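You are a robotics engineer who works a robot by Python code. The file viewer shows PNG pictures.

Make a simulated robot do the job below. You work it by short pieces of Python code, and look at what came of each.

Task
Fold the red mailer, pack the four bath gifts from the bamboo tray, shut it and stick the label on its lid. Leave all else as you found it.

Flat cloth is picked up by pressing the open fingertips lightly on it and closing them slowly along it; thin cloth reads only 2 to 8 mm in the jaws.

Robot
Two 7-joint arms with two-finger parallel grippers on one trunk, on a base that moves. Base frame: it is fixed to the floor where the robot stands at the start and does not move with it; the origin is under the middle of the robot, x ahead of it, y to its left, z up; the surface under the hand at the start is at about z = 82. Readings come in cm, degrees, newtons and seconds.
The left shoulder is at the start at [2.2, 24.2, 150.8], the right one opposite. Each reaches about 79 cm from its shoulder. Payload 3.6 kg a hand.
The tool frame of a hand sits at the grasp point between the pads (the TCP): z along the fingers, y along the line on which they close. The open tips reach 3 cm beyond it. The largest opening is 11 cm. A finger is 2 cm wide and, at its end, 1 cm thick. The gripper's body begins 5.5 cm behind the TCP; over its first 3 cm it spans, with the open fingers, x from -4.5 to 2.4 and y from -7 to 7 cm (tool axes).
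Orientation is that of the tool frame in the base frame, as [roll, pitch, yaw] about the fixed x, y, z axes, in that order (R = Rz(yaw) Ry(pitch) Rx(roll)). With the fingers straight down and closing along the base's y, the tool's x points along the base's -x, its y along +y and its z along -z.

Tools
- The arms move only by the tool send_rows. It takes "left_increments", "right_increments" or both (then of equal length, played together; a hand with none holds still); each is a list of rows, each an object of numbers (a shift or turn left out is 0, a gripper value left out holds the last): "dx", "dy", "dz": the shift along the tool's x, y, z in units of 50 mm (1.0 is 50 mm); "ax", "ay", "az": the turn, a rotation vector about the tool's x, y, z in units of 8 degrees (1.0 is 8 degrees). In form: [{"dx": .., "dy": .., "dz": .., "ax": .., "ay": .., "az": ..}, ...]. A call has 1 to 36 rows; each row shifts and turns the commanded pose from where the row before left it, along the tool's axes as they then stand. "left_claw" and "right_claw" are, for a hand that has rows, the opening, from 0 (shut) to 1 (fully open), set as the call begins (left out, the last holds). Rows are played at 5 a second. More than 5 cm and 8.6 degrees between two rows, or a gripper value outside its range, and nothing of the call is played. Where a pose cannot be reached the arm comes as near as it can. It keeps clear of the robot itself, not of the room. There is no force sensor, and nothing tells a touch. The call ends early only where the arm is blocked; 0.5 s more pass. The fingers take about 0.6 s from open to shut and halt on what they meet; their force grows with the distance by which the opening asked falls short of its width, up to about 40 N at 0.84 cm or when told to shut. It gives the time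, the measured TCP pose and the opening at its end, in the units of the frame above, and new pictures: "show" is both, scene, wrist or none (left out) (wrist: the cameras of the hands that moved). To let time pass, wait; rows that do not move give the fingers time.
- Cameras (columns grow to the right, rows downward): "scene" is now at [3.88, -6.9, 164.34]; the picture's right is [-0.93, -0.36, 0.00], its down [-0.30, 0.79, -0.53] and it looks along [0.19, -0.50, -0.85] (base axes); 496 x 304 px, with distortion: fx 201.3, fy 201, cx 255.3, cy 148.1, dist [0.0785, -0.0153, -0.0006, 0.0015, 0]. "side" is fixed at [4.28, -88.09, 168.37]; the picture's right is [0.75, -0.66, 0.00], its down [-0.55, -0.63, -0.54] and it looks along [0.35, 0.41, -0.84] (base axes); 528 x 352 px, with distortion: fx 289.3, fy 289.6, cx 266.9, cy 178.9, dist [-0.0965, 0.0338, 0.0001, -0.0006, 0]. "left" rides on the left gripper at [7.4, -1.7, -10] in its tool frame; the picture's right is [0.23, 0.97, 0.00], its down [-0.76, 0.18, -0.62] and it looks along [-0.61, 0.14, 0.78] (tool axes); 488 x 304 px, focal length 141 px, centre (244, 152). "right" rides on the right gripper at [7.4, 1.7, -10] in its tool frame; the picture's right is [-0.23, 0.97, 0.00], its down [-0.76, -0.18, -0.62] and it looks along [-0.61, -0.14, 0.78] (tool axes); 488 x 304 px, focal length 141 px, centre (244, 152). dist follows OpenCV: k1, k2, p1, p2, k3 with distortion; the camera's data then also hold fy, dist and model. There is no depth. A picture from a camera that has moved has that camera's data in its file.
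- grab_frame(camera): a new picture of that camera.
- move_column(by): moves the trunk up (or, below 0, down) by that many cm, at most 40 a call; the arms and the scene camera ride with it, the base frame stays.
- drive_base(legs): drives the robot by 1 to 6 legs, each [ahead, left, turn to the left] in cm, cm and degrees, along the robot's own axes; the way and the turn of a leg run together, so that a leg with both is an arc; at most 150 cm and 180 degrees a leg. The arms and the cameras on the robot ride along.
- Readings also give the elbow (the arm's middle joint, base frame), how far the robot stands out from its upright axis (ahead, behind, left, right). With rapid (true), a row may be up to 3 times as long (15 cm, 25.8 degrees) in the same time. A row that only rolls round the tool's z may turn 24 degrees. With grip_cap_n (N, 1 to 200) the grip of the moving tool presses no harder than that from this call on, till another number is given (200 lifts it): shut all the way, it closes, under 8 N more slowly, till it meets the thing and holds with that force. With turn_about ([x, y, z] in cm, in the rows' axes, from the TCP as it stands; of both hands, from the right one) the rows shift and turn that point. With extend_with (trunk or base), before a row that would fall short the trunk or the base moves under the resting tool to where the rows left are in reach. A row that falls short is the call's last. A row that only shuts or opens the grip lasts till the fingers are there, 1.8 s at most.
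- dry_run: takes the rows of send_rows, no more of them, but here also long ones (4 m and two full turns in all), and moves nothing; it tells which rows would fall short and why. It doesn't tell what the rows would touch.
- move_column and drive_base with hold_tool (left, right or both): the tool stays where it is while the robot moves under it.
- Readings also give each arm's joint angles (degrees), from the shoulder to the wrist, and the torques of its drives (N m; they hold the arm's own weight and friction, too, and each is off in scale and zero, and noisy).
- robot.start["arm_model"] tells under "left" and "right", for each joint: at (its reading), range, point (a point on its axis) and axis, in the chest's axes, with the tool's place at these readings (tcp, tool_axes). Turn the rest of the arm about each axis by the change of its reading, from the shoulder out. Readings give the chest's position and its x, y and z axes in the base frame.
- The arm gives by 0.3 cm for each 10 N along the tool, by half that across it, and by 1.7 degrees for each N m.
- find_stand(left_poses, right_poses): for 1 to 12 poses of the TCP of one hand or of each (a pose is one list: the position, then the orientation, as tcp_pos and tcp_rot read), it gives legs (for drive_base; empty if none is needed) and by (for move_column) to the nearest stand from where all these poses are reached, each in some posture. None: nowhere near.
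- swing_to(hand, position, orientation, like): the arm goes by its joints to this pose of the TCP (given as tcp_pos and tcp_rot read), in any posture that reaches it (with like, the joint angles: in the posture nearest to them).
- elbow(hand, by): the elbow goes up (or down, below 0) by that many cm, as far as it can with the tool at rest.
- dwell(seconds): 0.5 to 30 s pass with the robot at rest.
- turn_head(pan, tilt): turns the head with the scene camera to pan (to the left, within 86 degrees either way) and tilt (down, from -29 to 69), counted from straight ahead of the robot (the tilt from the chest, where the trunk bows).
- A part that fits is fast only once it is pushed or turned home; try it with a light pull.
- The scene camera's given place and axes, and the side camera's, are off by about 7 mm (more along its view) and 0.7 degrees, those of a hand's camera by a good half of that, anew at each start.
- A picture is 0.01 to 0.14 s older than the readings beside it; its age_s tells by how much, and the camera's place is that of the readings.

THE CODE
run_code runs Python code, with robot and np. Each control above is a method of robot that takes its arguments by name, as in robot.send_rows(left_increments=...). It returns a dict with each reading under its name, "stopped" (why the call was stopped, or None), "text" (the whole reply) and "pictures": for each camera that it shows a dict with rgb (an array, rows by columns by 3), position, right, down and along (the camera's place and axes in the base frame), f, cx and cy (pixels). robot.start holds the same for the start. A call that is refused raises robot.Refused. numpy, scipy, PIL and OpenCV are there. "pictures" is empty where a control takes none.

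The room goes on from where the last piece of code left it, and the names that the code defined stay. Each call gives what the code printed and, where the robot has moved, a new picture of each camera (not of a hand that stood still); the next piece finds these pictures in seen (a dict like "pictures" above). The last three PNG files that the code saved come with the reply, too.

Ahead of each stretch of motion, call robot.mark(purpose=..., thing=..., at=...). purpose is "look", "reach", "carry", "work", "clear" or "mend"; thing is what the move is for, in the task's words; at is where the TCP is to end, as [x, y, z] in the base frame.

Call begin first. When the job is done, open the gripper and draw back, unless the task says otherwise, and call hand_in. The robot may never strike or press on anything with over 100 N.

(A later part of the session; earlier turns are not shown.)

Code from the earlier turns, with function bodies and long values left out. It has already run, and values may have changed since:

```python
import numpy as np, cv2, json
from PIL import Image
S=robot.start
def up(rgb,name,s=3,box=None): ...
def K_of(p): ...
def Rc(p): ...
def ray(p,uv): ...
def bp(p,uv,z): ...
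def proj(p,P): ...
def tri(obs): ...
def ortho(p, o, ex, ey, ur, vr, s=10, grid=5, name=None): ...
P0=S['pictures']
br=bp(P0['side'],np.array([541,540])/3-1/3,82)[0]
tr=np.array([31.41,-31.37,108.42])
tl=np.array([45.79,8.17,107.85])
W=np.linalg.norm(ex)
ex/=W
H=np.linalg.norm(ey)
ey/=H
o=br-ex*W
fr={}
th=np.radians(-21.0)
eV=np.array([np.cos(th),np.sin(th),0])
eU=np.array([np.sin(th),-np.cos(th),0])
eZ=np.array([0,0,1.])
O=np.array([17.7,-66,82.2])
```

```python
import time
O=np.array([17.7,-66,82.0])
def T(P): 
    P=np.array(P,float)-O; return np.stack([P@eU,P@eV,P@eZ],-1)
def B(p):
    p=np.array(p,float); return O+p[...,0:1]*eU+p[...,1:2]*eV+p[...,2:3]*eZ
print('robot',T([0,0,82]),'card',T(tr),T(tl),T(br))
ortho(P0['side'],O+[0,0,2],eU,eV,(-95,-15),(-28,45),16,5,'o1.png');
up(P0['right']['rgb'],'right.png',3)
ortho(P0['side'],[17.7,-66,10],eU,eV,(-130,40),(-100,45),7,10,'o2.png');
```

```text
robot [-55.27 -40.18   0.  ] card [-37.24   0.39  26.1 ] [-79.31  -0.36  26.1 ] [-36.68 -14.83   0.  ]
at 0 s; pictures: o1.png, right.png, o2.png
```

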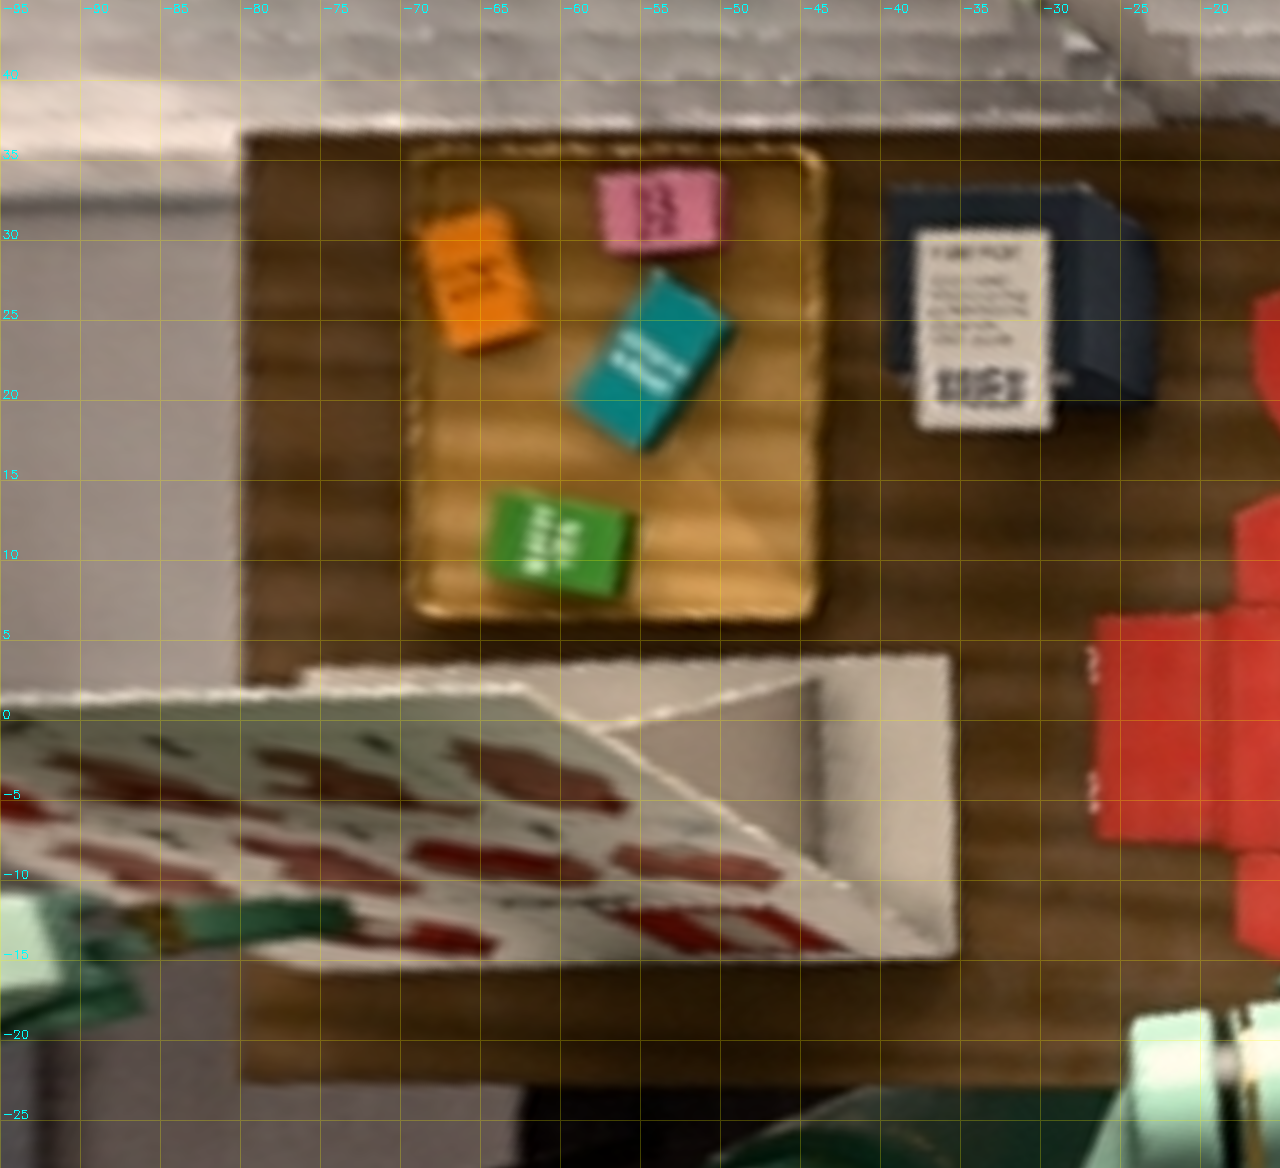

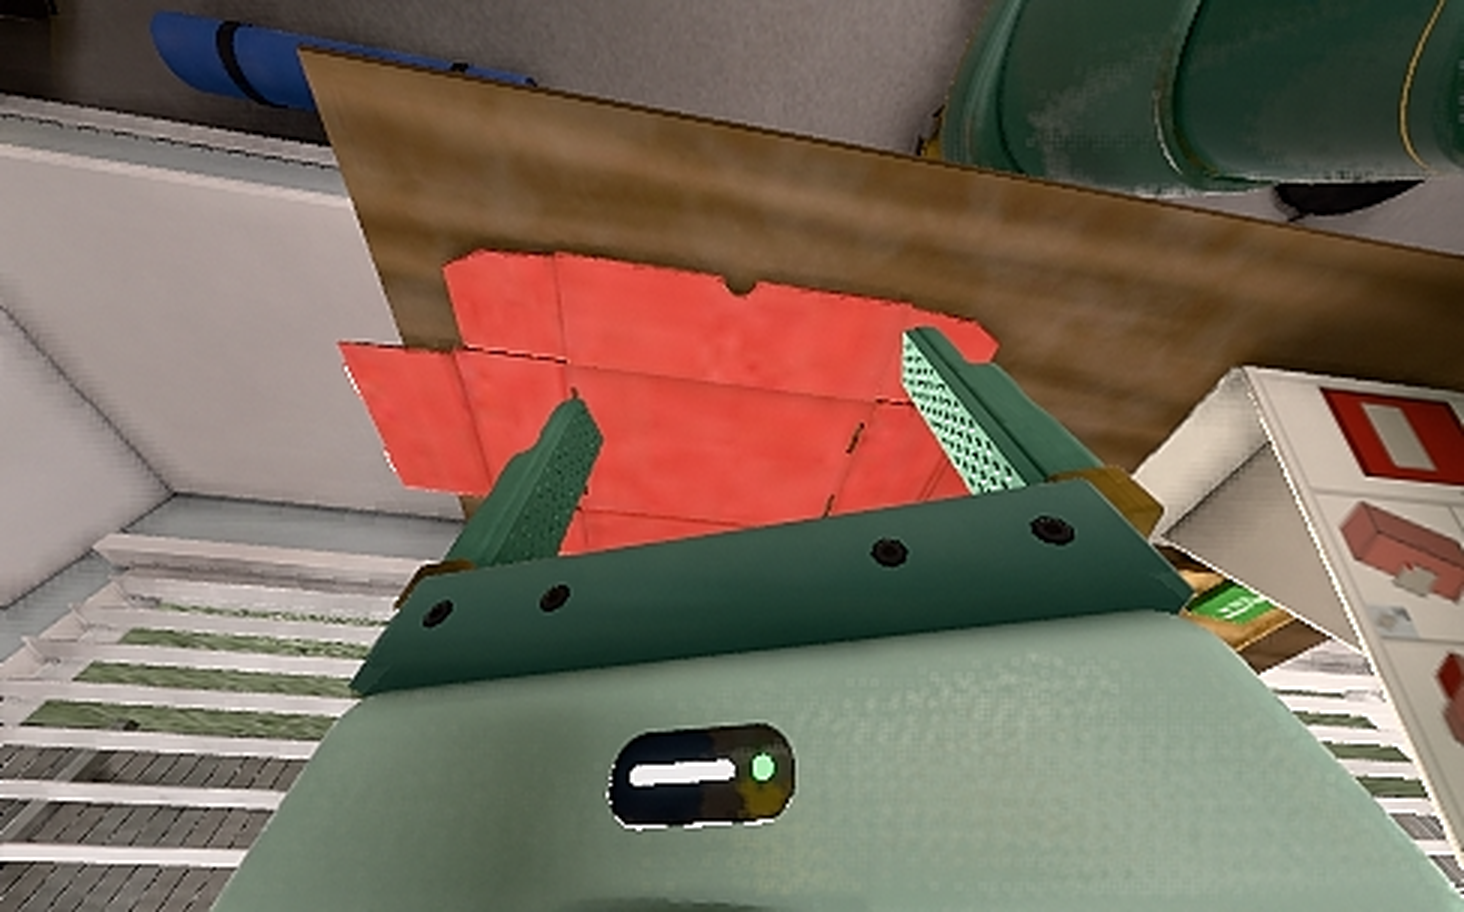

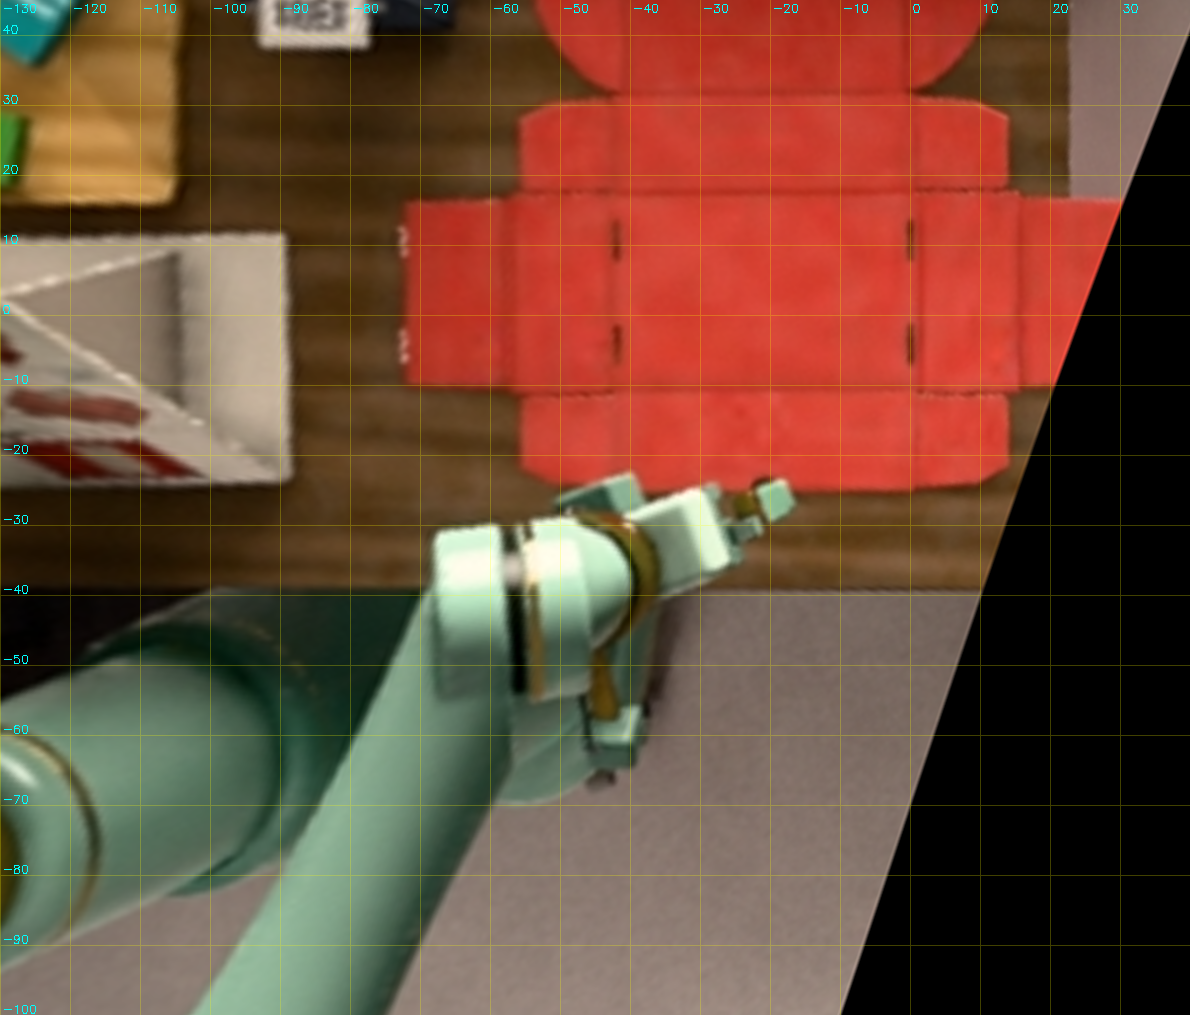

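```python
from scipy.spatial.transform import Rotation as Rot, Slerp
from scipy.optimize import least_squares
print('mat',T(bp(P0['right'],np.array([[160,50],[530,85]])/3,6)))
print('wall foot',T(bp(P0['right'],np.array([[0,95],[320,150]])/3,0)))
print('wall foot side',T(bp(P0['side'],np.array([[1180,905],[1280,1050]])/3,0)))
print('fan',T(bp(P0['left'],np.array([[1060,190],[1160,140],[1100,85],[960,210]])/3,2)))
MB=np.array([eU,eV,eZ]).T   # table->base
def Rt(zdir,xhint):
    z=np.array(zdir,float); z/=np.linalg.norm(z); x=np.array(xhint,float); x=x-z*(x@z); x/=np.linalg.norm(x)
    return np.array([x,np.cross(z,x),z]).T
def pose_list(p,R): return list(np.round(B(p),2))+list(np.round(Rot.from_matrix(MB@R).as_euler('xyz',degrees=True),2))
def fl(x): return [float(a) for a in x]
DOWN=Rt([0,0,-1],[0,-1,0])
for nm,p in dict(orange=[-65.5,27.5,4],pink=[-54,32,4],teal=[-54.5,22.5,4],green=[-60,11,4],box=[0,0,4],tuck=[0,37,3]).items():
    r=robot.find_stand(left_poses=[fl(pose_list(p,DOWN))]); print(nm,r['text'])
```

```text
mat [[103.36 -19.35 -76.  ]
 [ 38.43 -23.57 -76.  ]]
wall foot [[145.26  -7.58 -82.  ]
 [ 86.35  -6.77 -82.  ]]
wall foot side [[ 25.08  70.7  -82.  ]
 [ 52.51  74.25 -82.  ]]
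fan [[-125.96  -49.7   -80.  ]
 [-134.71  -66.34  -80.  ]
 [-115.62  -63.84  -80.  ]
 [-110.85  -34.81  -80.  ]]
orange legs: [[0.0, 0.0, -60.0]]
by: -40.0
pink legs: [[0.0, -15.0, 0.0], [0.0, 0.0, -60.0]]
by: -30.0
teal legs: [[0.0, 0.0, -60.0]]
by: -30.0
green legs: [[0.0, 0.0, -15.0]]
by: -40.0
box legs: [[-15.0, -37.5, 0.0], [0.0, 0.0, -30.0]]
by: -40.0
tuck legs: [[-15.0, -45.0, 0.0], [0.0, 0.0, -90.0]]
by: -40.0
at 0 s; pictures: scene, side
```

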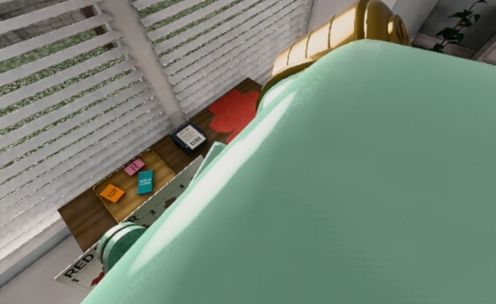

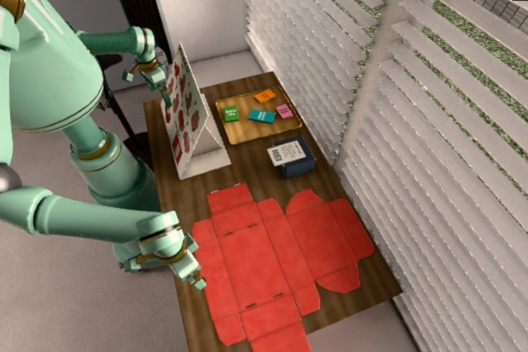

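```python
def overlay(p,lines,name,s=3,box=None,pts=None):
    im=Image.fromarray(np.asarray(p['rgb']).astype(np.uint8))
    if box is None: box=(0,0,im.width,im.height)
    im=im.crop(box); im=np.array(im.resize((int(im.width*s),int(im.height*s)),Image.BICUBIC))
    for L in lines:
        col=(255,255,0)
        if isinstance(L,tuple): L,col=L
        L=np.array(L,float)
        Q=np.concatenate([np.linspace(L[i],L[i+1],8) for i in range(len(L)-1)])
        uv=proj(p,Q); ok=(np.abs(uv)<2000).all(1)
        uv=((uv-np.array(box[:2])+.5)*s-.5)
        for i in range(len(uv)-1):
            if ok[i] and ok[i+1]: cv2.line(im,tuple(np.round(uv[i]*16).astype(int)),tuple(np.round(uv[i+1]*16).astype(int)),col,1,cv2.LINE_AA,4)
    if pts is not None:
        for q in (proj(p,pts)-np.array(box[:2])+.5)*s-.5:
            if np.abs(q).max()<5000: cv2.circle(im,tuple(np.round(q).astype(int)),3,(0,255,255),-1)
    if name: Image.fromarray(im).save(name)
    return im
def circ(c,r,z): 
    a=np.linspace(0,2*np.pi,40); return np.c_[c[0]+r*np.cos(a),c[1]+r*np.sin(a),np.full(40,z)]
AM=S['arm_model']
def fk(side,q,chest=None,axes=None):
    m=AM[side]; R=np.eye(3); t=np.zeros(3); pts=[]; axs=[]
    for i in range(7):
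        a=R@np.array(m['axis'][i]); a/=np.linalg.norm(a); p=R@np.array(m['point'][i])+t; pts.append(p); axs.append(a)
        Q=Rot.from_rotvec(a*np.radians(q[i]-m['at'][i])).as_matrix(); R=Q@R; t=Q@(t-p)+p
    tcp=R@np.array(m['tcp'])+t; Rt_=R@np.array(m['tool_axes']).T
    pts=np.array(pts); axs=np.array(axs)
    if chest is not None:
        A=np.array(axes).T; return A@tcp+chest, A@Rt_, pts@A.T+chest, axs@A.T
    return tcp,Rt_,pts,axs
L=[]
for sd in('left','right'):
    tcp,R_,pts,axs=fk(sd,S[sd+'_joint angles'],np.array(S['chest position']),S['chest axes']); print(tcp,pts,np.linalg.norm(pts[3]-pts[1]),np.linalg.norm(pts[5]-pts[3]))
    L.append((np.r_[pts,[tcp]],(255,0,0)))
    for k in (-4.5,2.4): L.append((tcp+np.array([[k,-7,-5.5],[k,7,-5.5],[k,7,-8.5],[k,-7,-8.5],[k,-7,-5.5]])@R_.T,(0,0,255)))
    L.append(circ(pts[5],5,pts[5][2]))
for r,z in [(13,115),(13,130),(7,100),(10,82),(12,60),(28,15)]: L.append(circ([0,0],r,z))
overlay(P0['side'],L,'s.png',4,(0,0,300,352));
```

```text
[ 28.37  -2.3  102.02] [[  2.2   17.43 150.89]
 [  2.2   24.24 150.89]
 [  3.88  23.55 141.72]
 [  9.65  19.74 120.79]
 [ 15.92  12.63 118.9 ]
 [ 28.38  -2.33 121.02]
 [ 28.38  -2.32 115.52]] 31.3354218800608 28.947718837452197
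[  2.93 -59.68 100.82] [[  2.2  -17.3  150.9 ]
 [  2.2  -24.11 150.9 ]
 [ -3.66 -28.17 144.82]
 [-15.23 -39.51 129.9 ]
 [-10.71 -46.78 125.41]
 [  2.93 -59.68 119.82]
 [  2.92 -59.67 114.32]] 31.33424649052713 28.94616580550037
at 0 s; pictures: s.png
```

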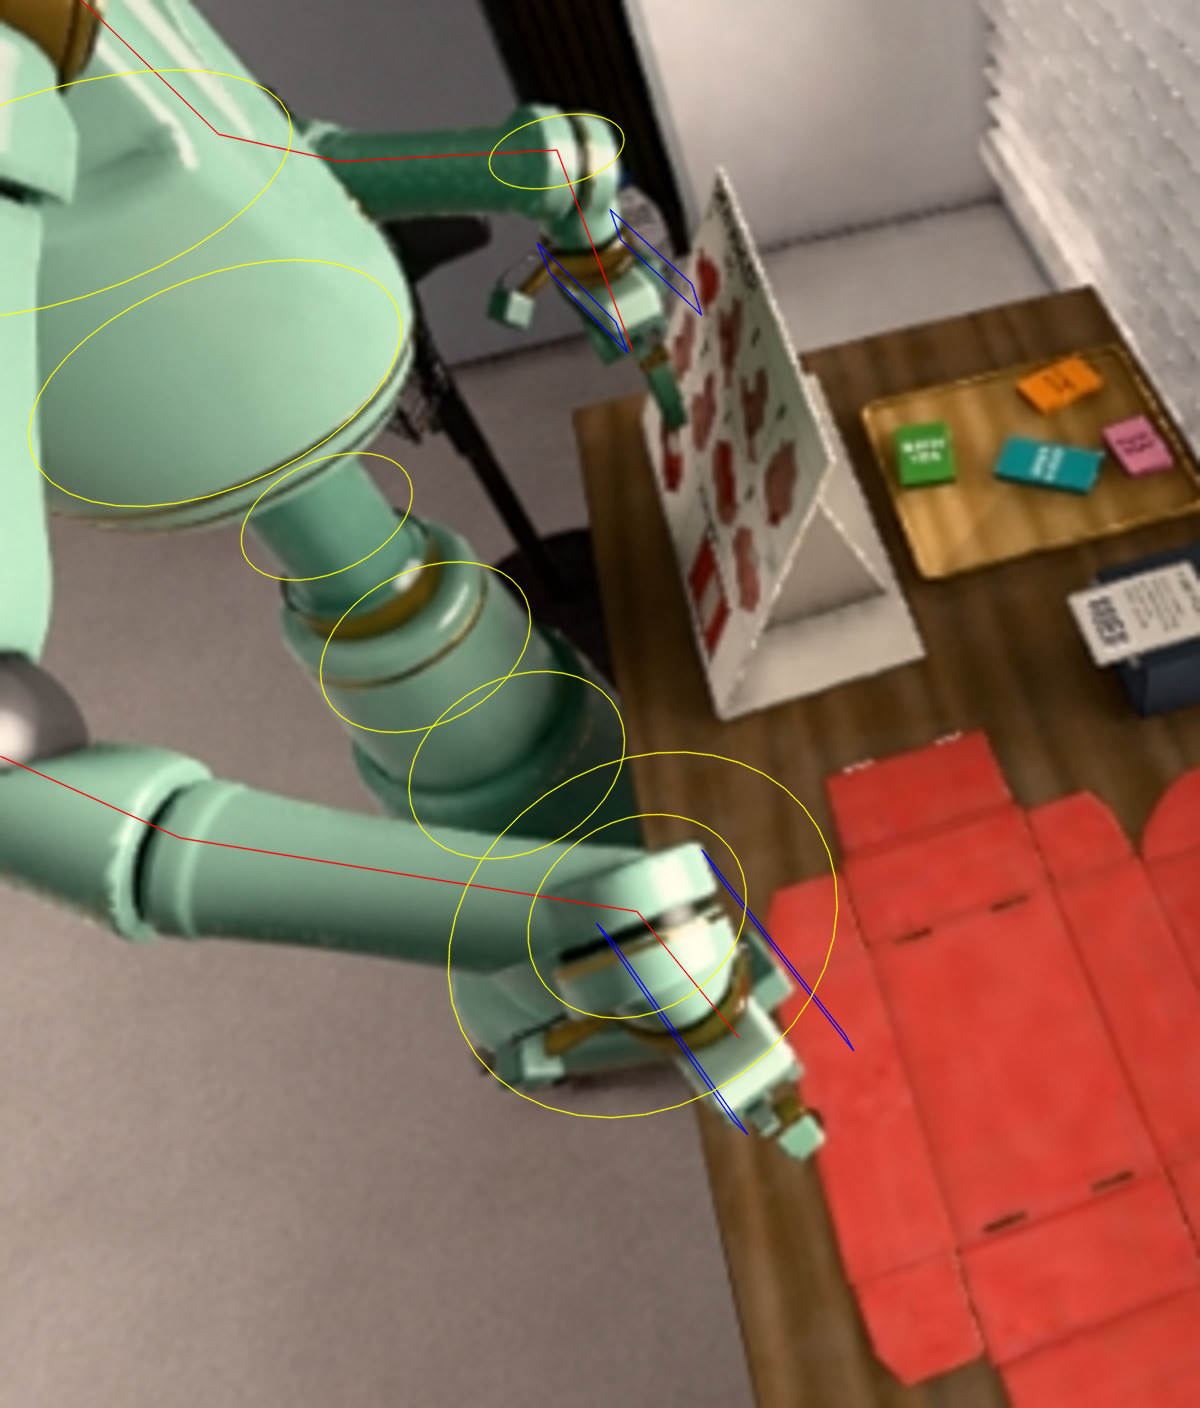

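```python
ST=dict(S)
def upd(r):
    for k,v in r.items():
        if k not in('pictures',): ST[k]=v
    return r
def pose(sd,r=None):
    r=r or ST
    return T(r[sd+'_tcp_pos']), MB.T@Rot.from_euler('xyz',r[sd+'_tcp_rot'],degrees=True).as_matrix()
def rep(r=None):
    r=r or ST
    print('t',r['time_s'],'stopped',r['stopped'],'robot',T(list(r['robot x, y, heading'][:2])+[82])[:2],r['robot x, y, heading'][2],'chest z',r['chest position'][2])
    for sd in('left','right'):
        p,R=pose(sd,r); print(sd,p,'z',R[:,2],'x',R[:,0],'w',r[sd+'_gripper_width'],'elb',T(r[sd+'_elbow']),'q',r[sd+'_joint angles'])
def mark(purpose,thing,p): robot.mark(purpose=purpose,thing=thing,at=fl(np.round(B(p),1)))
mark('reach','red mailer',[0,0,5])
r=upd(robot.drive_base(legs=[[-21.0,-27.6,0]])); rep()
r=upd(robot.turn_head(pan=-35,tilt=58)); print(r['text'])
```

```text
t 4.2 stopped None robot [-21.8  -50.22] -0.1 chest z 150.9
left [-29.85 -22.47  19.91] z [-0. -0. -1.] x [ 0.36 -0.93  0.  ] w 10.98 elb [-45.59 -46.57  39.29] q [14.3, -1.5, -54.7, 86.1, 50.0, -117.5, 94.5]
right [ 32.82 -25.83  18.7 ] z [-0.  0. -1.] x [ 0.36 -0.93 -0.  ] w 11.0 elb [ 20.52 -49.95  47.91] q [-43.7, 25.7, 45.6, 87.9, 73.7, -87.3, -18.0]
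time_s: 5.6
left_tcp_pos: [7.46, -30.03, 101.81]
left_tcp_rot: [180.0, -0.1, 180.0]
left_gripper_width: 10.98
left_joint angles: [14.3, -1.5, -54.7, 86.1, 50.1, -117.4, 94.5]
left_joint torques: [7.14, -6.1, 1.6, 5.81, 0.14, 0.02, 0.01]
left_elbow: [-9.31, -6.47, 121.08]
right_tcp_pos: [-18.19, -87.14, 100.72]
right_tcp_rot: [179.9, 0.1, -180.0]
right_gripper_width: 11.0
right_joint angles: [-43.7, 25.7, 45.6, 87.9, 73.7, -87.3, -17.9]
right_joint torques: [-3.7, 8.14, 5.49, 3.39, 0.04, -0.03, 0.0]
right_elbow: [-36.29, -67.26, 129.91]
trunk travel left (down, up): [-62.2, 14.1]
robot x, y, heading: [-21.36, -27.62, -0.1]
stands out: [33.8, 32.5, 30.5, 66.8]
chest position: [-20.79, -27.49, 150.89]
chest axes: [[1.0, 0.0, -0.005], [0.0, 1.0, 0.0002], [0.005, -0.0002, 1.0]]
head pan, tilt: [-35.1, 57.9]
at 6 s; pictures: scene, right, left, side
```

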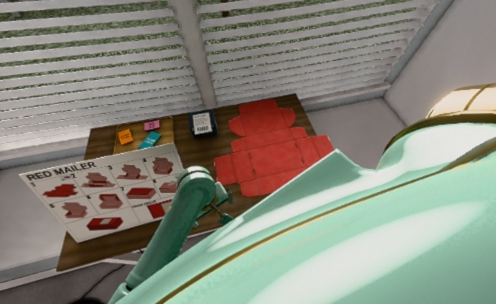

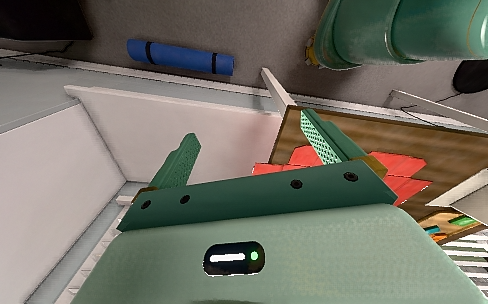

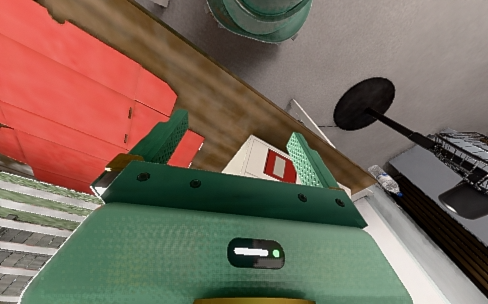

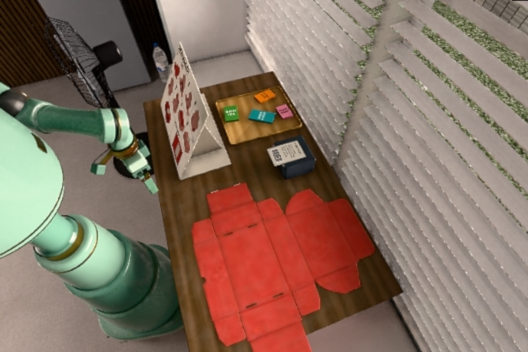

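```python
P1={k:dict(v) for k,v in seen.items()}
up(P1['scene']['rgb'],'a.png',7,(10,135,220,255))
up(P1['right']['rgb'],'b.png',5,(100,0,440,150))
ortho(P1['right'],[17.7,-66,0],eU,eV,(-90,70),(-90,20),8,10,'c.png');
```

```text
at 6 s; pictures: a.png, b.png, c.png
```

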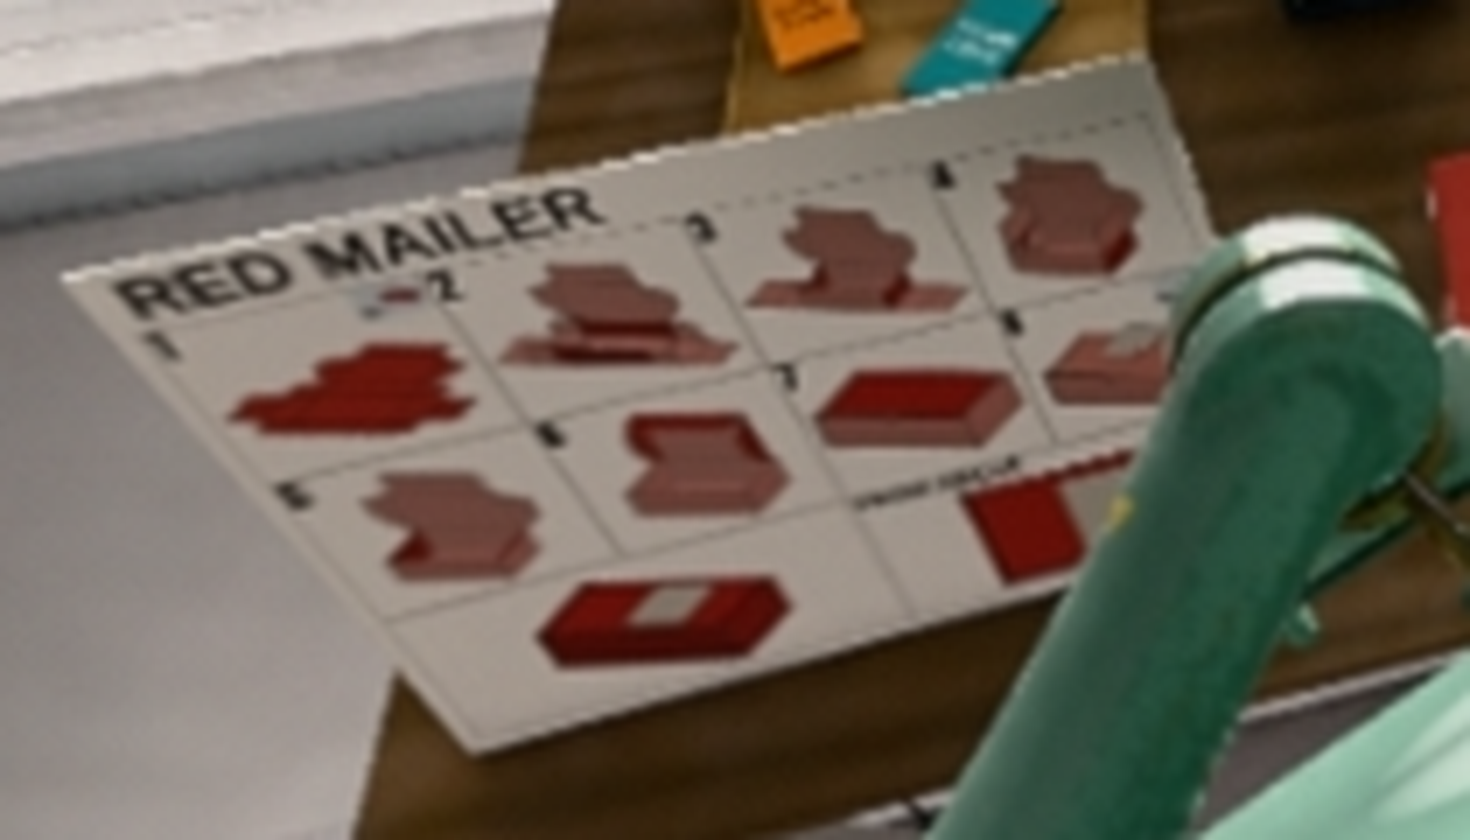

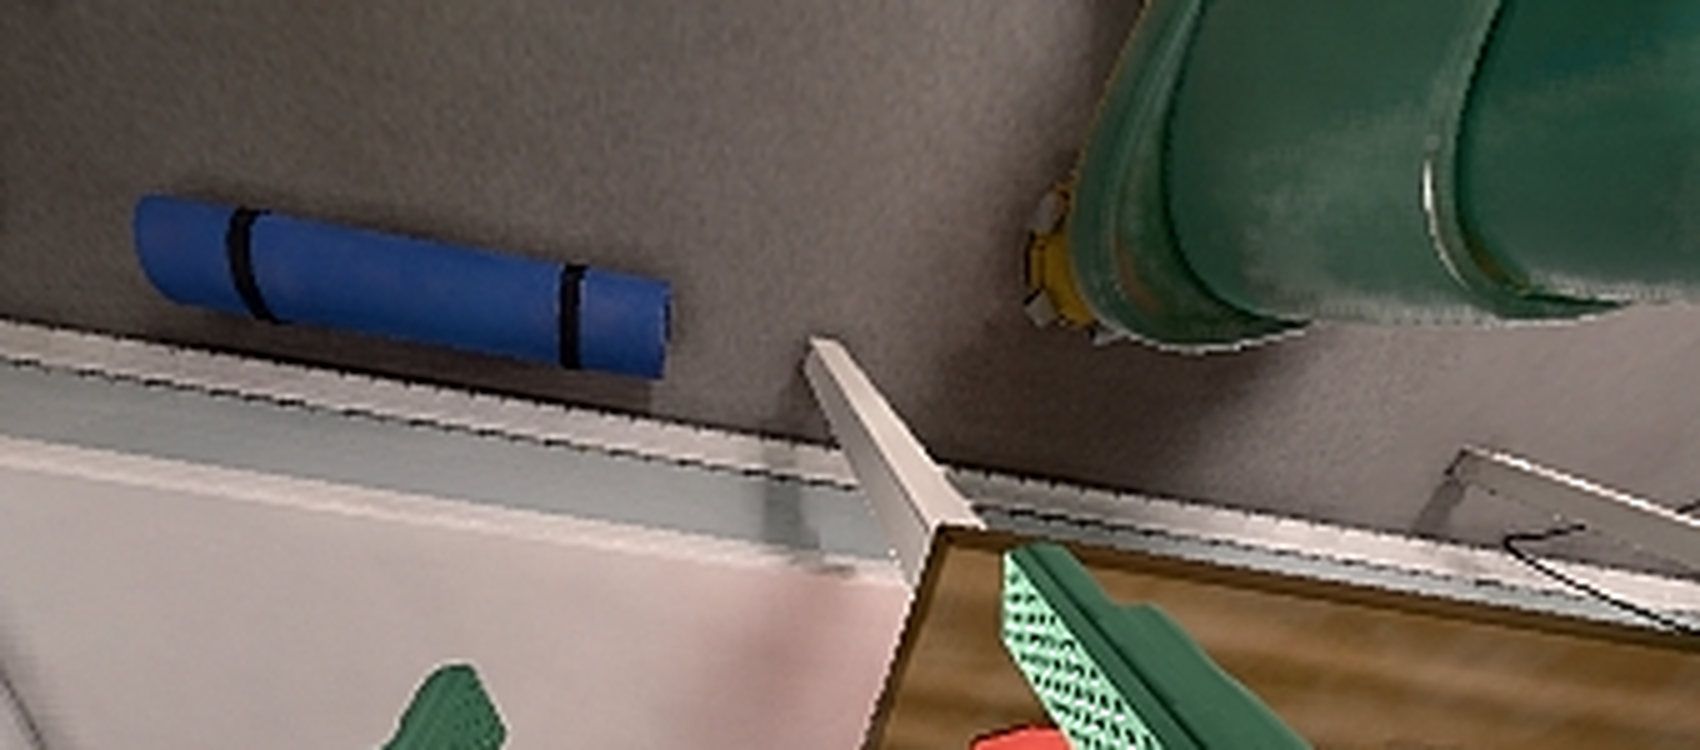

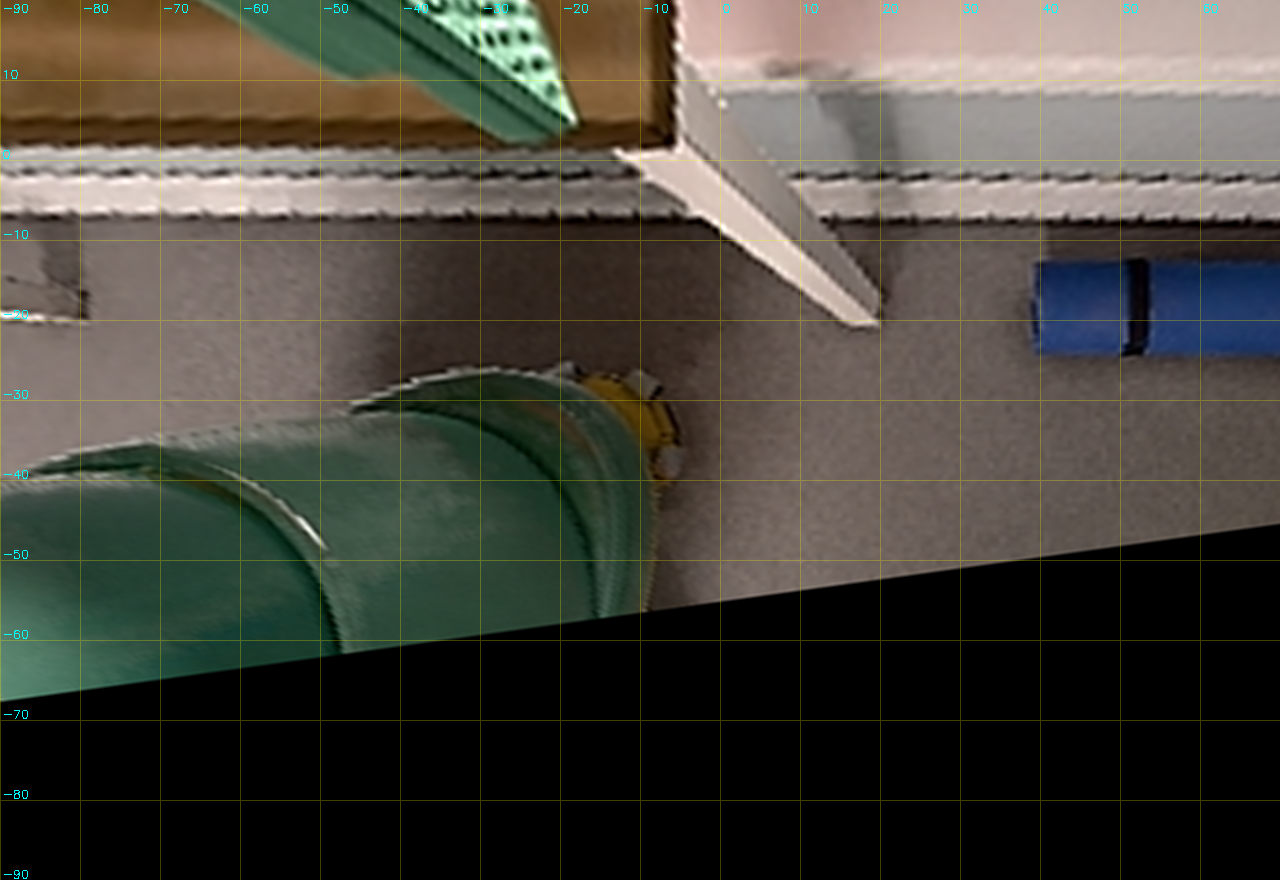

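```python
mark('reach','red mailer',[0,0,5])
r=upd(robot.drive_base(legs=[[-8.9,-26.4,0]])); rep()
r=upd(robot.move_column(by=-30,hold_tool='both')); rep()
print(robot.dry_run(left_increments=[dict(dz=1.0)]))
```

```text
t 8.8 stopped None robot [  6.   -48.64] -0.2 chest z 150.96
left [ -1.76 -21.45  20.02] z [ 0. -0. -1.] x [ 0.36 -0.93  0.  ] w 10.98 elb [-17.46 -45.42  39.14] q [14.3, -1.5, -54.7, 86.1, 50.0, -117.5, 94.5]
right [ 60.88 -24.77  18.84] z [ 0.  0. -1.] x [ 0.36 -0.93  0.  ] w 11.0 elb [ 48.59 -48.9   48.15] q [-43.7, 25.7, 45.6, 87.9, 73.7, -87.3, -17.9]
t 10.1 stopped None robot [  5.98 -48.64] -0.2 chest z 146.45
left [ -1.69 -21.36  20.04] z [ 0. -0. -1.] x [ 0.36 -0.93  0.  ] w 10.98 elb [-16.29 -45.79  34.62] q [12.5, -3.7, -50.7, 94.2, 55.4, -131.8, 100.4]
right [ 60.9  -24.72  18.86] z [ 0.  0. -1.] x [ 0.36 -0.93  0.  ] w 11.0 elb [ 49.13 -50.06  45.68] q [-48.9, 26.6, 49.5, 96.1, 79.5, -93.2, -12.1]
{'stopped': None, 'text': 'every row is in reach', 'every row is in reach': '', 'pictures': {}}
at 10 s; pictures: scene, right, left, side
```

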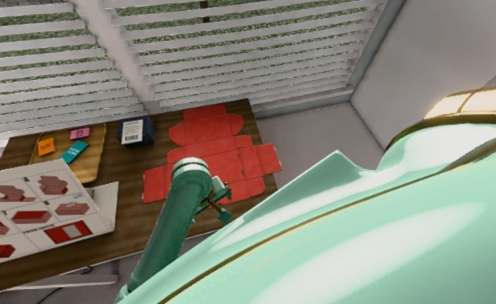

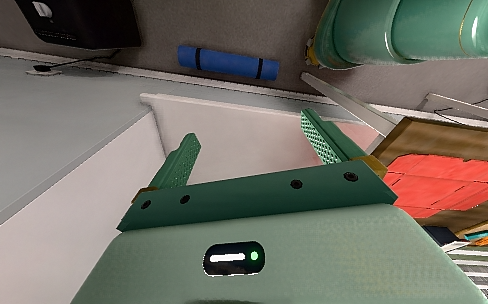

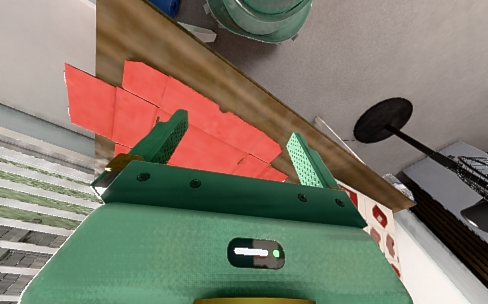

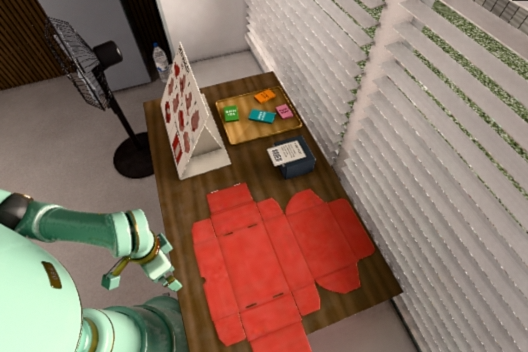

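```python
print(r['text'])
P2={k:dict(v) for k,v in seen.items()}
ortho(P2['left'],O+[0,0,.2],eU,eV,(-35,35),(-26,20),20,5,'a.png');
ortho(P2['scene'],O+[0,0,.2],eU,eV,(-35,35),(-26,42),16,5,'b.png');
ortho(P1['left'],O+[0,0,.2],eU,eV,(-35,35),(-26,20),20,5,'c.png');
```

```text
time_s: 10.1
left_tcp_pos: [-1.64, -56.77, 102.04]
left_tcp_rot: [180.0, -0.1, 179.9]
left_gripper_width: 10.98
left_joint angles: [12.5, -3.7, -50.7, 94.2, 55.4, -131.8, 100.4]
left_joint torques: [7.42, -5.88, 0.94, 5.6, 0.06, 0.11, -0.03]
left_elbow: [-19.21, -34.38, 116.62]
left hand out of reach, approached as far as the arm can: row 1
right_tcp_pos: [-27.2, -114.0, 100.86]
right_tcp_rot: [-180.0, 0.0, 179.8]
right_gripper_width: 11.0
right_joint angles: [-48.9, 26.6, 49.5, 96.1, 79.5, -93.2, -12.1]
right_joint torques: [-3.72, 7.4, 5.39, 3.06, -0.07, 0.06, -0.07]
right_elbow: [-46.64, -93.93, 127.68]
trunk travel left (down, up): [-57.7, 18.6]
robot x, y, heading: [-29.85, -54.15, -0.2]
stands out: [33.8, 30.8, 30.3, 66.8]
chest position: [-29.59, -54.24, 146.45]
chest axes: [[0.9999, -0.0032, -0.0099], [0.0032, 1.0, 0.0003], [0.0099, -0.0003, 1.0]]
head pan, tilt: [-35.1, 57.9]
at 10 s; pictures: a.png, b.png, c.png
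```

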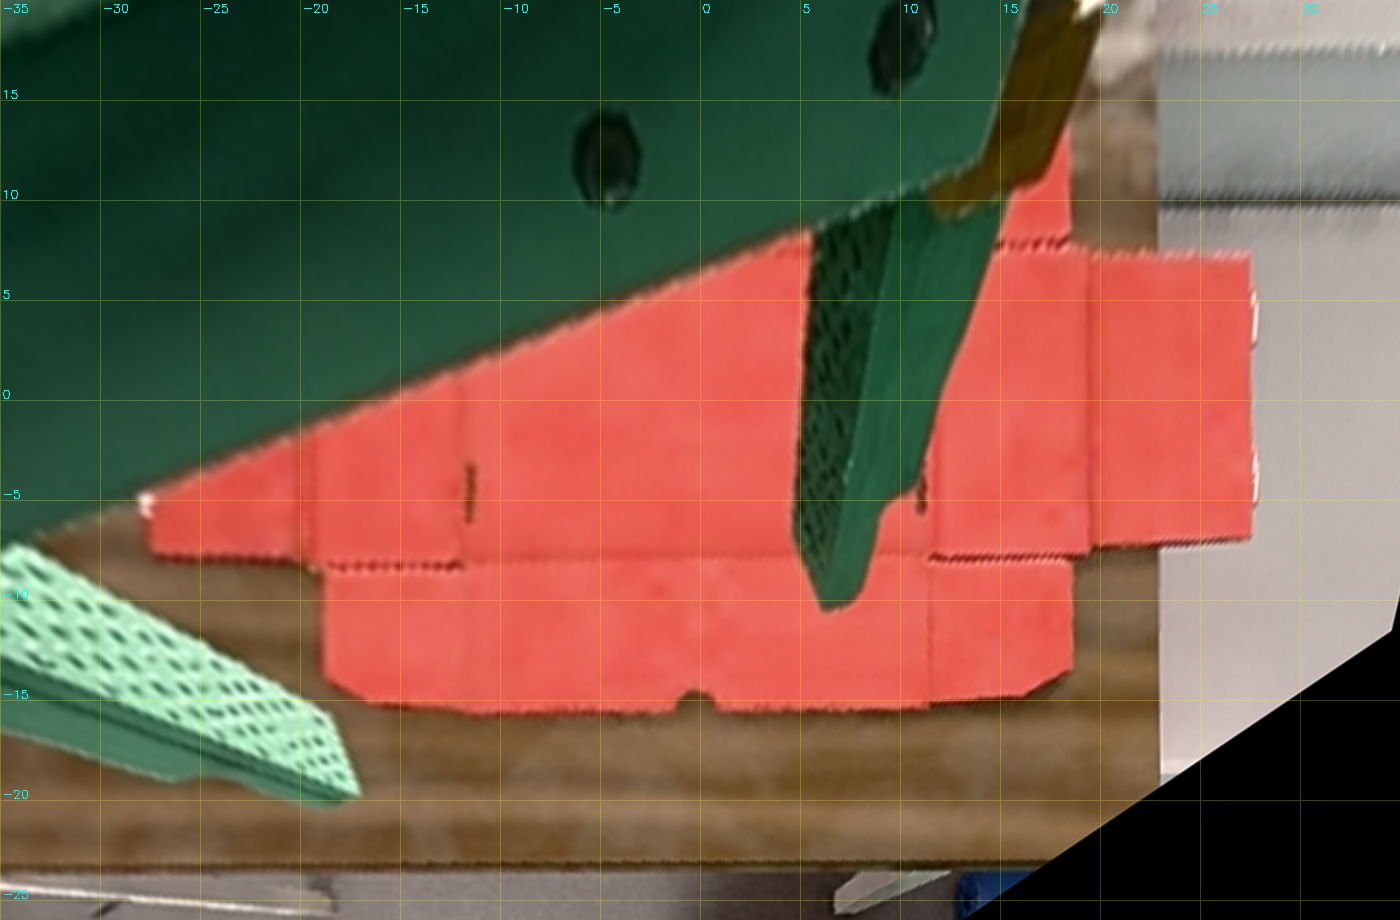

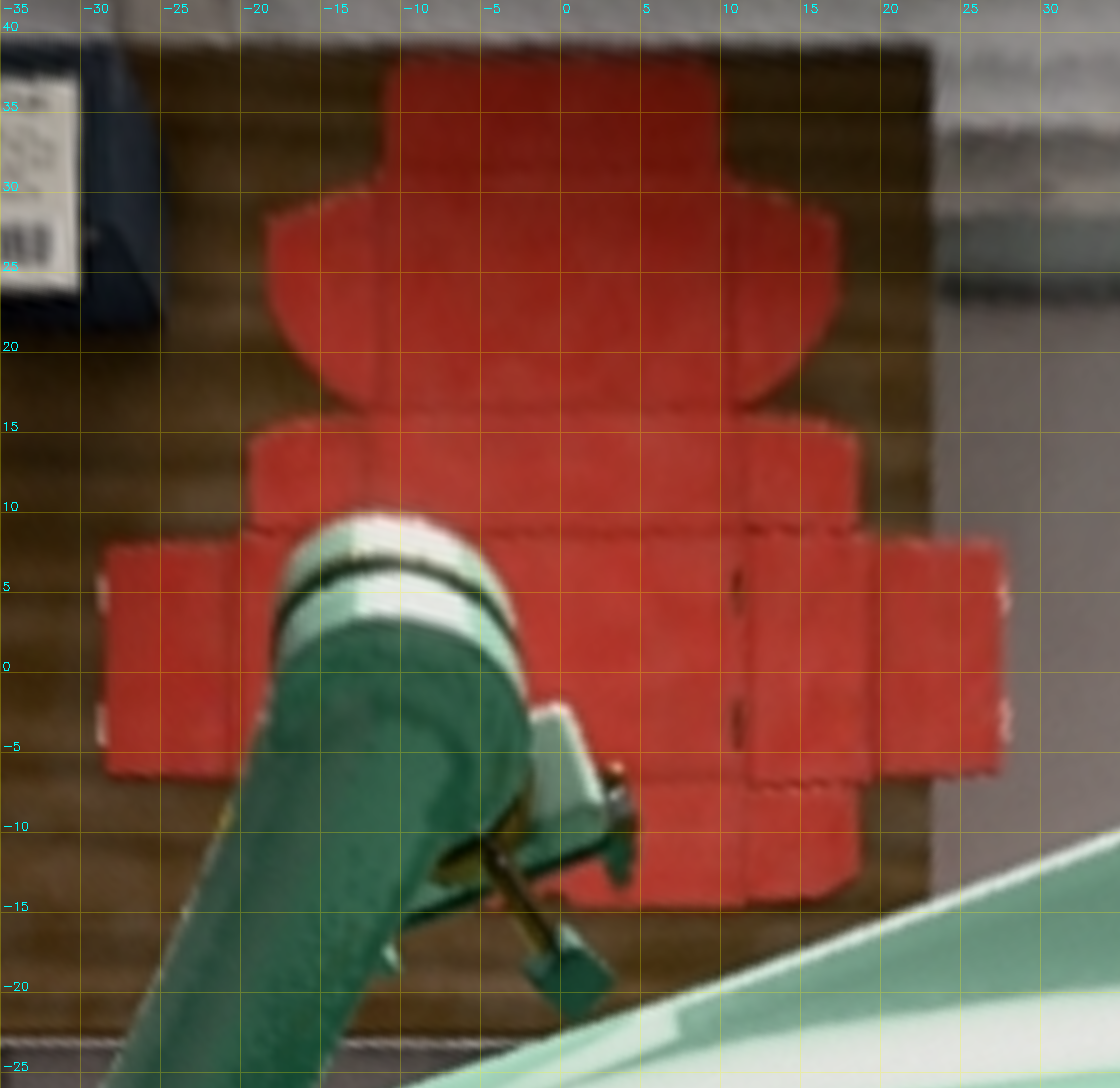

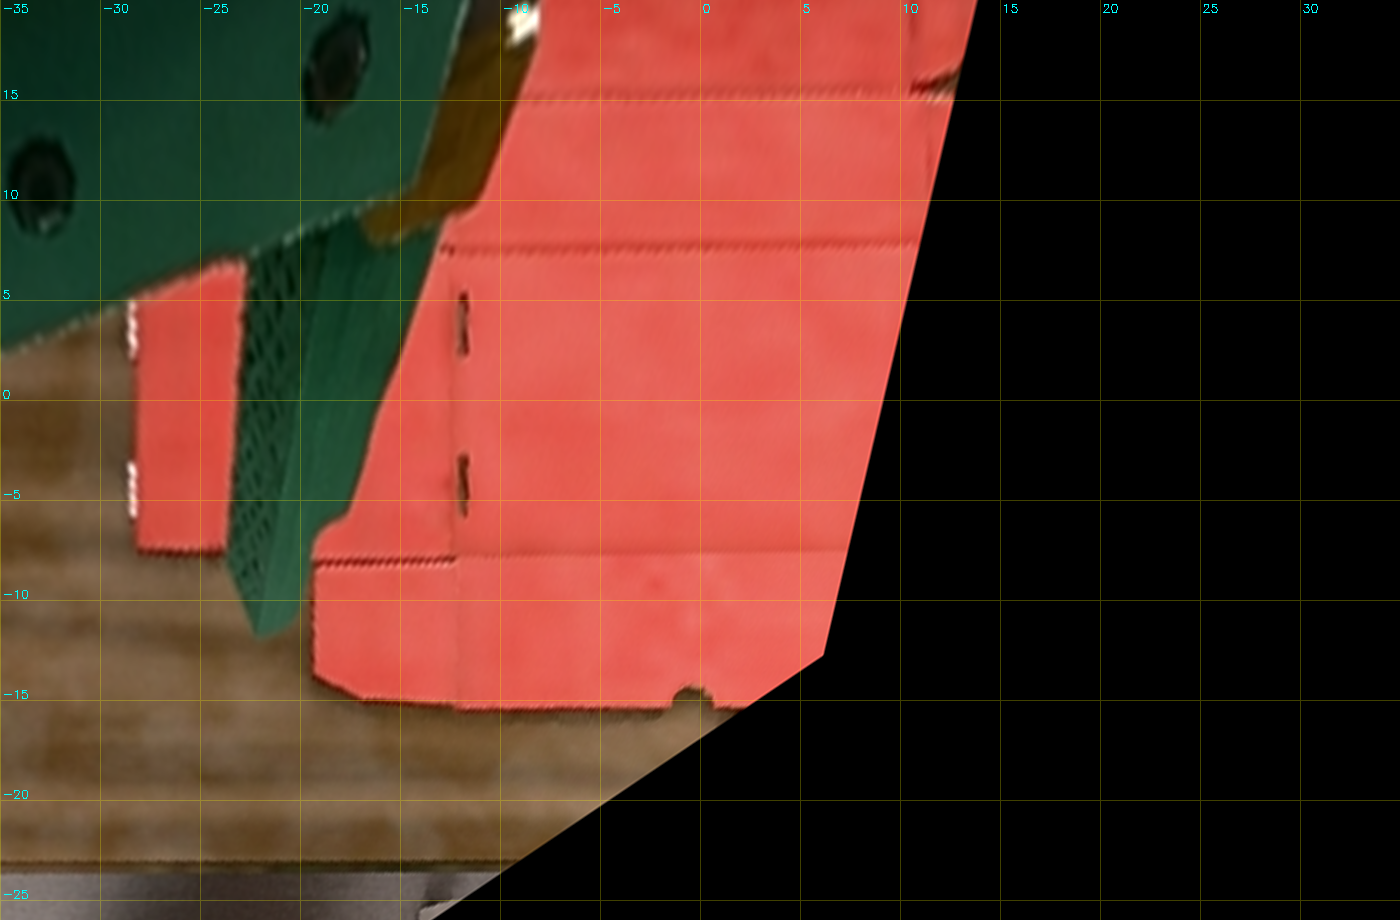

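```python
from scipy.ndimage import map_coordinates
CAL={k:np.zeros(6) for k in('side','scene','left','right')}
def cc(p,name,c=None):
    c=CAL[name] if c is None else c
    R=Rc(p); U,_,Vt=np.linalg.svd(R); R=U@Vt
    q=dict(p); q['position']=np.array(p['position'])+c[:3]@R
    R2=Rot.from_rotvec(np.radians(c[3:])).as_matrix()@R
    q['right'],q['down'],q['along']=R2; return q
# half outline segments (u,v) with inside on the left when walking
V0=np.array([[1.5,-15.5],[11.6,-15.5],[11.8,-15.3],[16.5,-14.95],[18.9,-13.6],[18.9,-8.2],[20.5,-7.25],[27.7,-7.1],[27.7,7.1],[20.5,7.25],[18.9,8.2],[18.9,13.6],[16.5,14.95],[13,15.2],[17.8,22.5],[17.8,27.3],[11.5,29.5],[10.45,30.5],[10.45,35.3],[8.5,37.3],[0,37.3]])
SEG=[(0,1),(2,3),(3,4),(4,5),(6,7),(7,8),(8,9),(10,11),(11,12),(12,13),(14,15),(15,16),(17,18),(19,20)]
def flat_pts(V,ps,sg,seg,t):
    a=V[seg[:,0]]*np.c_[sg,np.ones(len(sg))]; b=V[seg[:,1]]*np.c_[sg,np.ones(len(sg))]
    q=a+(b-a)*t[:,None]; c,s=np.cos(np.radians(ps[2])),np.sin(np.radians(ps[2]))
    return B(np.c_[ps[0]+c*q[:,0]-s*q[:,1],ps[1]+s*q[:,0]+c*q[:,1],np.full(len(q),ps[3])])
def edge_obs(p,name,V,ps,rng=4):
    q=cc(p,name); im=np.asarray(p['rgb']).astype(float); out=[]
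    for sg in(1,-1):
        for sgm in SEG:
            L=np.linalg.norm(V[sgm[0]]-V[sgm[1]]); n=max(2,int(L/0.6))
            for t in np.linspace(.15,.85,n):
                if sgm==(7,8) and 2<abs(-7.1+14.2*t)<6.2: continue
                uv=proj(q,flat_pts(V,ps,np.array([sg,sg]),np.array([sgm,sgm]),np.array([t,t+.02])))
                if not(8<uv[0,0]<im.shape[1]-8 and 8<uv[0,1]<im.shape[0]-8): continue
                d=uv[1]-uv[0]; d/=np.linalg.norm(d); nn=np.array([-d[1],d[0]])
                s=np.arange(-rng-2,rng+2.01,.25); xy=uv[0]+s[:,None]*nn
                c=np.stack([map_coordinates(im[...,k],[xy[:,1],xy[:,0]],order=1) for k in range(3)],1)
                f=c[:,0]-1.3*c[:,1]; e0,e1=c[:4].mean(0),c[-4:].mean(0)
                red=lambda e:e[0]>2.2*e[1] and e[0]>70
                if red(e0)==red(e1): continue
                o=e1 if red(e0) else e0
                if o[1]>o[0]: continue
                f0,f1=f[:4].mean(),f[-4:].mean(); g=(f-f0)/(f1-f0); k=np.where((g[:-1]<.5)&(g[1:]>=.5))[0]
                if len(k)!=1: continue
                k=k[0]; sx=s[k]+.25*(.5-g[k])/(g[k+1]-g[k])
                out.append([sg,sgm[0],sgm[1],t,*(uv[0]+sx*nn),1 if red(e0) else -1])
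    return np.array(out)
VIEWS=[('side',P0['side']),('side',P1['side']),('right',P0['right']),('left',P1['left']),('left',P2['left']),('scene',P1['scene']),('scene',P2['scene']),('right',P2['right']),('right',P1['right'])]
names=list(CAL); V=V0.copy(); ps=np.array([-.2,-.15,0.3,.2])
def unpack(x): return {n:x[6*i:6*i+6] for i,n in enumerate(names)},x[24:28],V0+x[28:].reshape(-1,2)
x=np.r_[np.zeros(24),ps,np.zeros(V0.size)]
EXTRA=[]
def resid(x,split=False):
    C,ps,V=unpack(x); R=[]
    for (n,p),o in zip(VIEWS,OBS):
        if len(o)==0: R.append(np.zeros(0)); continue
        q=cc(p,n,C[n]); sg=o[:,0]; seg=o[:,1:3].astype(int)
        a=proj(q,flat_pts(V,ps,sg,seg,o[:,3])); b=proj(q,flat_pts(V,ps,sg,seg,o[:,3]+.02)); d=b-a; d/=np.linalg.norm(d,axis=1,keepdims=True)
        R.append(((o[:,4:6]-a)*np.c_[-d[:,1],d[:,0]]).sum(1))
    if split: return R
    pr=[C[n]/(np.array([.5,.5,.7,.5,.5,.5])*(1 if n in('side','scene') else .55)) for n in names]
    ex=[f(C,ps) for f in EXTRA]
    return np.concatenate([r/0.7 for r in R]+pr+[x[28:]/.25,[(ps[3]-.2)/.5]]+ex)
for it in range(3):
    C,ps,V=unpack(x); CAL.update(C)
    OBS=[edge_obs(p,n,V,ps,[6,3,2][it]) for n,p in VIEWS]
    sol=least_squares(resid,x,loss='soft_l1'); x=sol.x
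C,ps,V=unpack(x); CAL.update(C); XCAL=x.copy()
print(CAL,ps); print(V.T); print([(len(r),round(float(np.std(r)),2)) for r in resid(x,True) if len(r)])
print('sd',np.sqrt(np.diag(np.linalg.inv(sol.jac.T@sol.jac)))[:28])
```

```text
{'side': array([ 0.22,  0.03,  0.46, -0.44,  0.21, -0.08]), 'scene': array([-0.02,  0.22, -0.11,  0.48,  0.03,  0.1 ]), 'left': array([ 0.18,  0.05, -0.12,  0.32, -0.21, -0.5 ]), 'right': array([-0.18,  0.08, -0.01,  0.02,  0.2 ,  0.31])} [-0.66 -0.13  0.2  -0.03]
[[  1.5   11.6   11.8   16.46  19.05  19.01  20.51  28.05  27.92  20.5   19.04  19.02  16.54  12.99  17.79  17.77  11.51  10.54  10.5    8.5   -0.  ]
 [-15.44 -15.47 -15.23 -14.91 -13.57  -8.2   -7.45  -7.18   7.09   7.32   8.2   13.51  14.81  14.98  22.5   27.25  29.53  30.5   35.3   37.56  37.48]]
[(201, 0.13), (222, 0.1), (96, 0.15), (61, 0.19), (123, 0.17), (176, 0.11), (208, 0.13), (63, 0.2), (79, 0.18)]
sd [0.33 0.34 0.26 0.18 0.18 0.1  0.29 0.3  0.25 0.16 0.14 0.07 0.23 0.21 0.24 0.24 0.1  0.07 0.23 0.2  0.24 0.14 0.07 0.04 0.23 0.24 0.05 0.22]
at 10 s; pictures: none, as the robot has not moved
```

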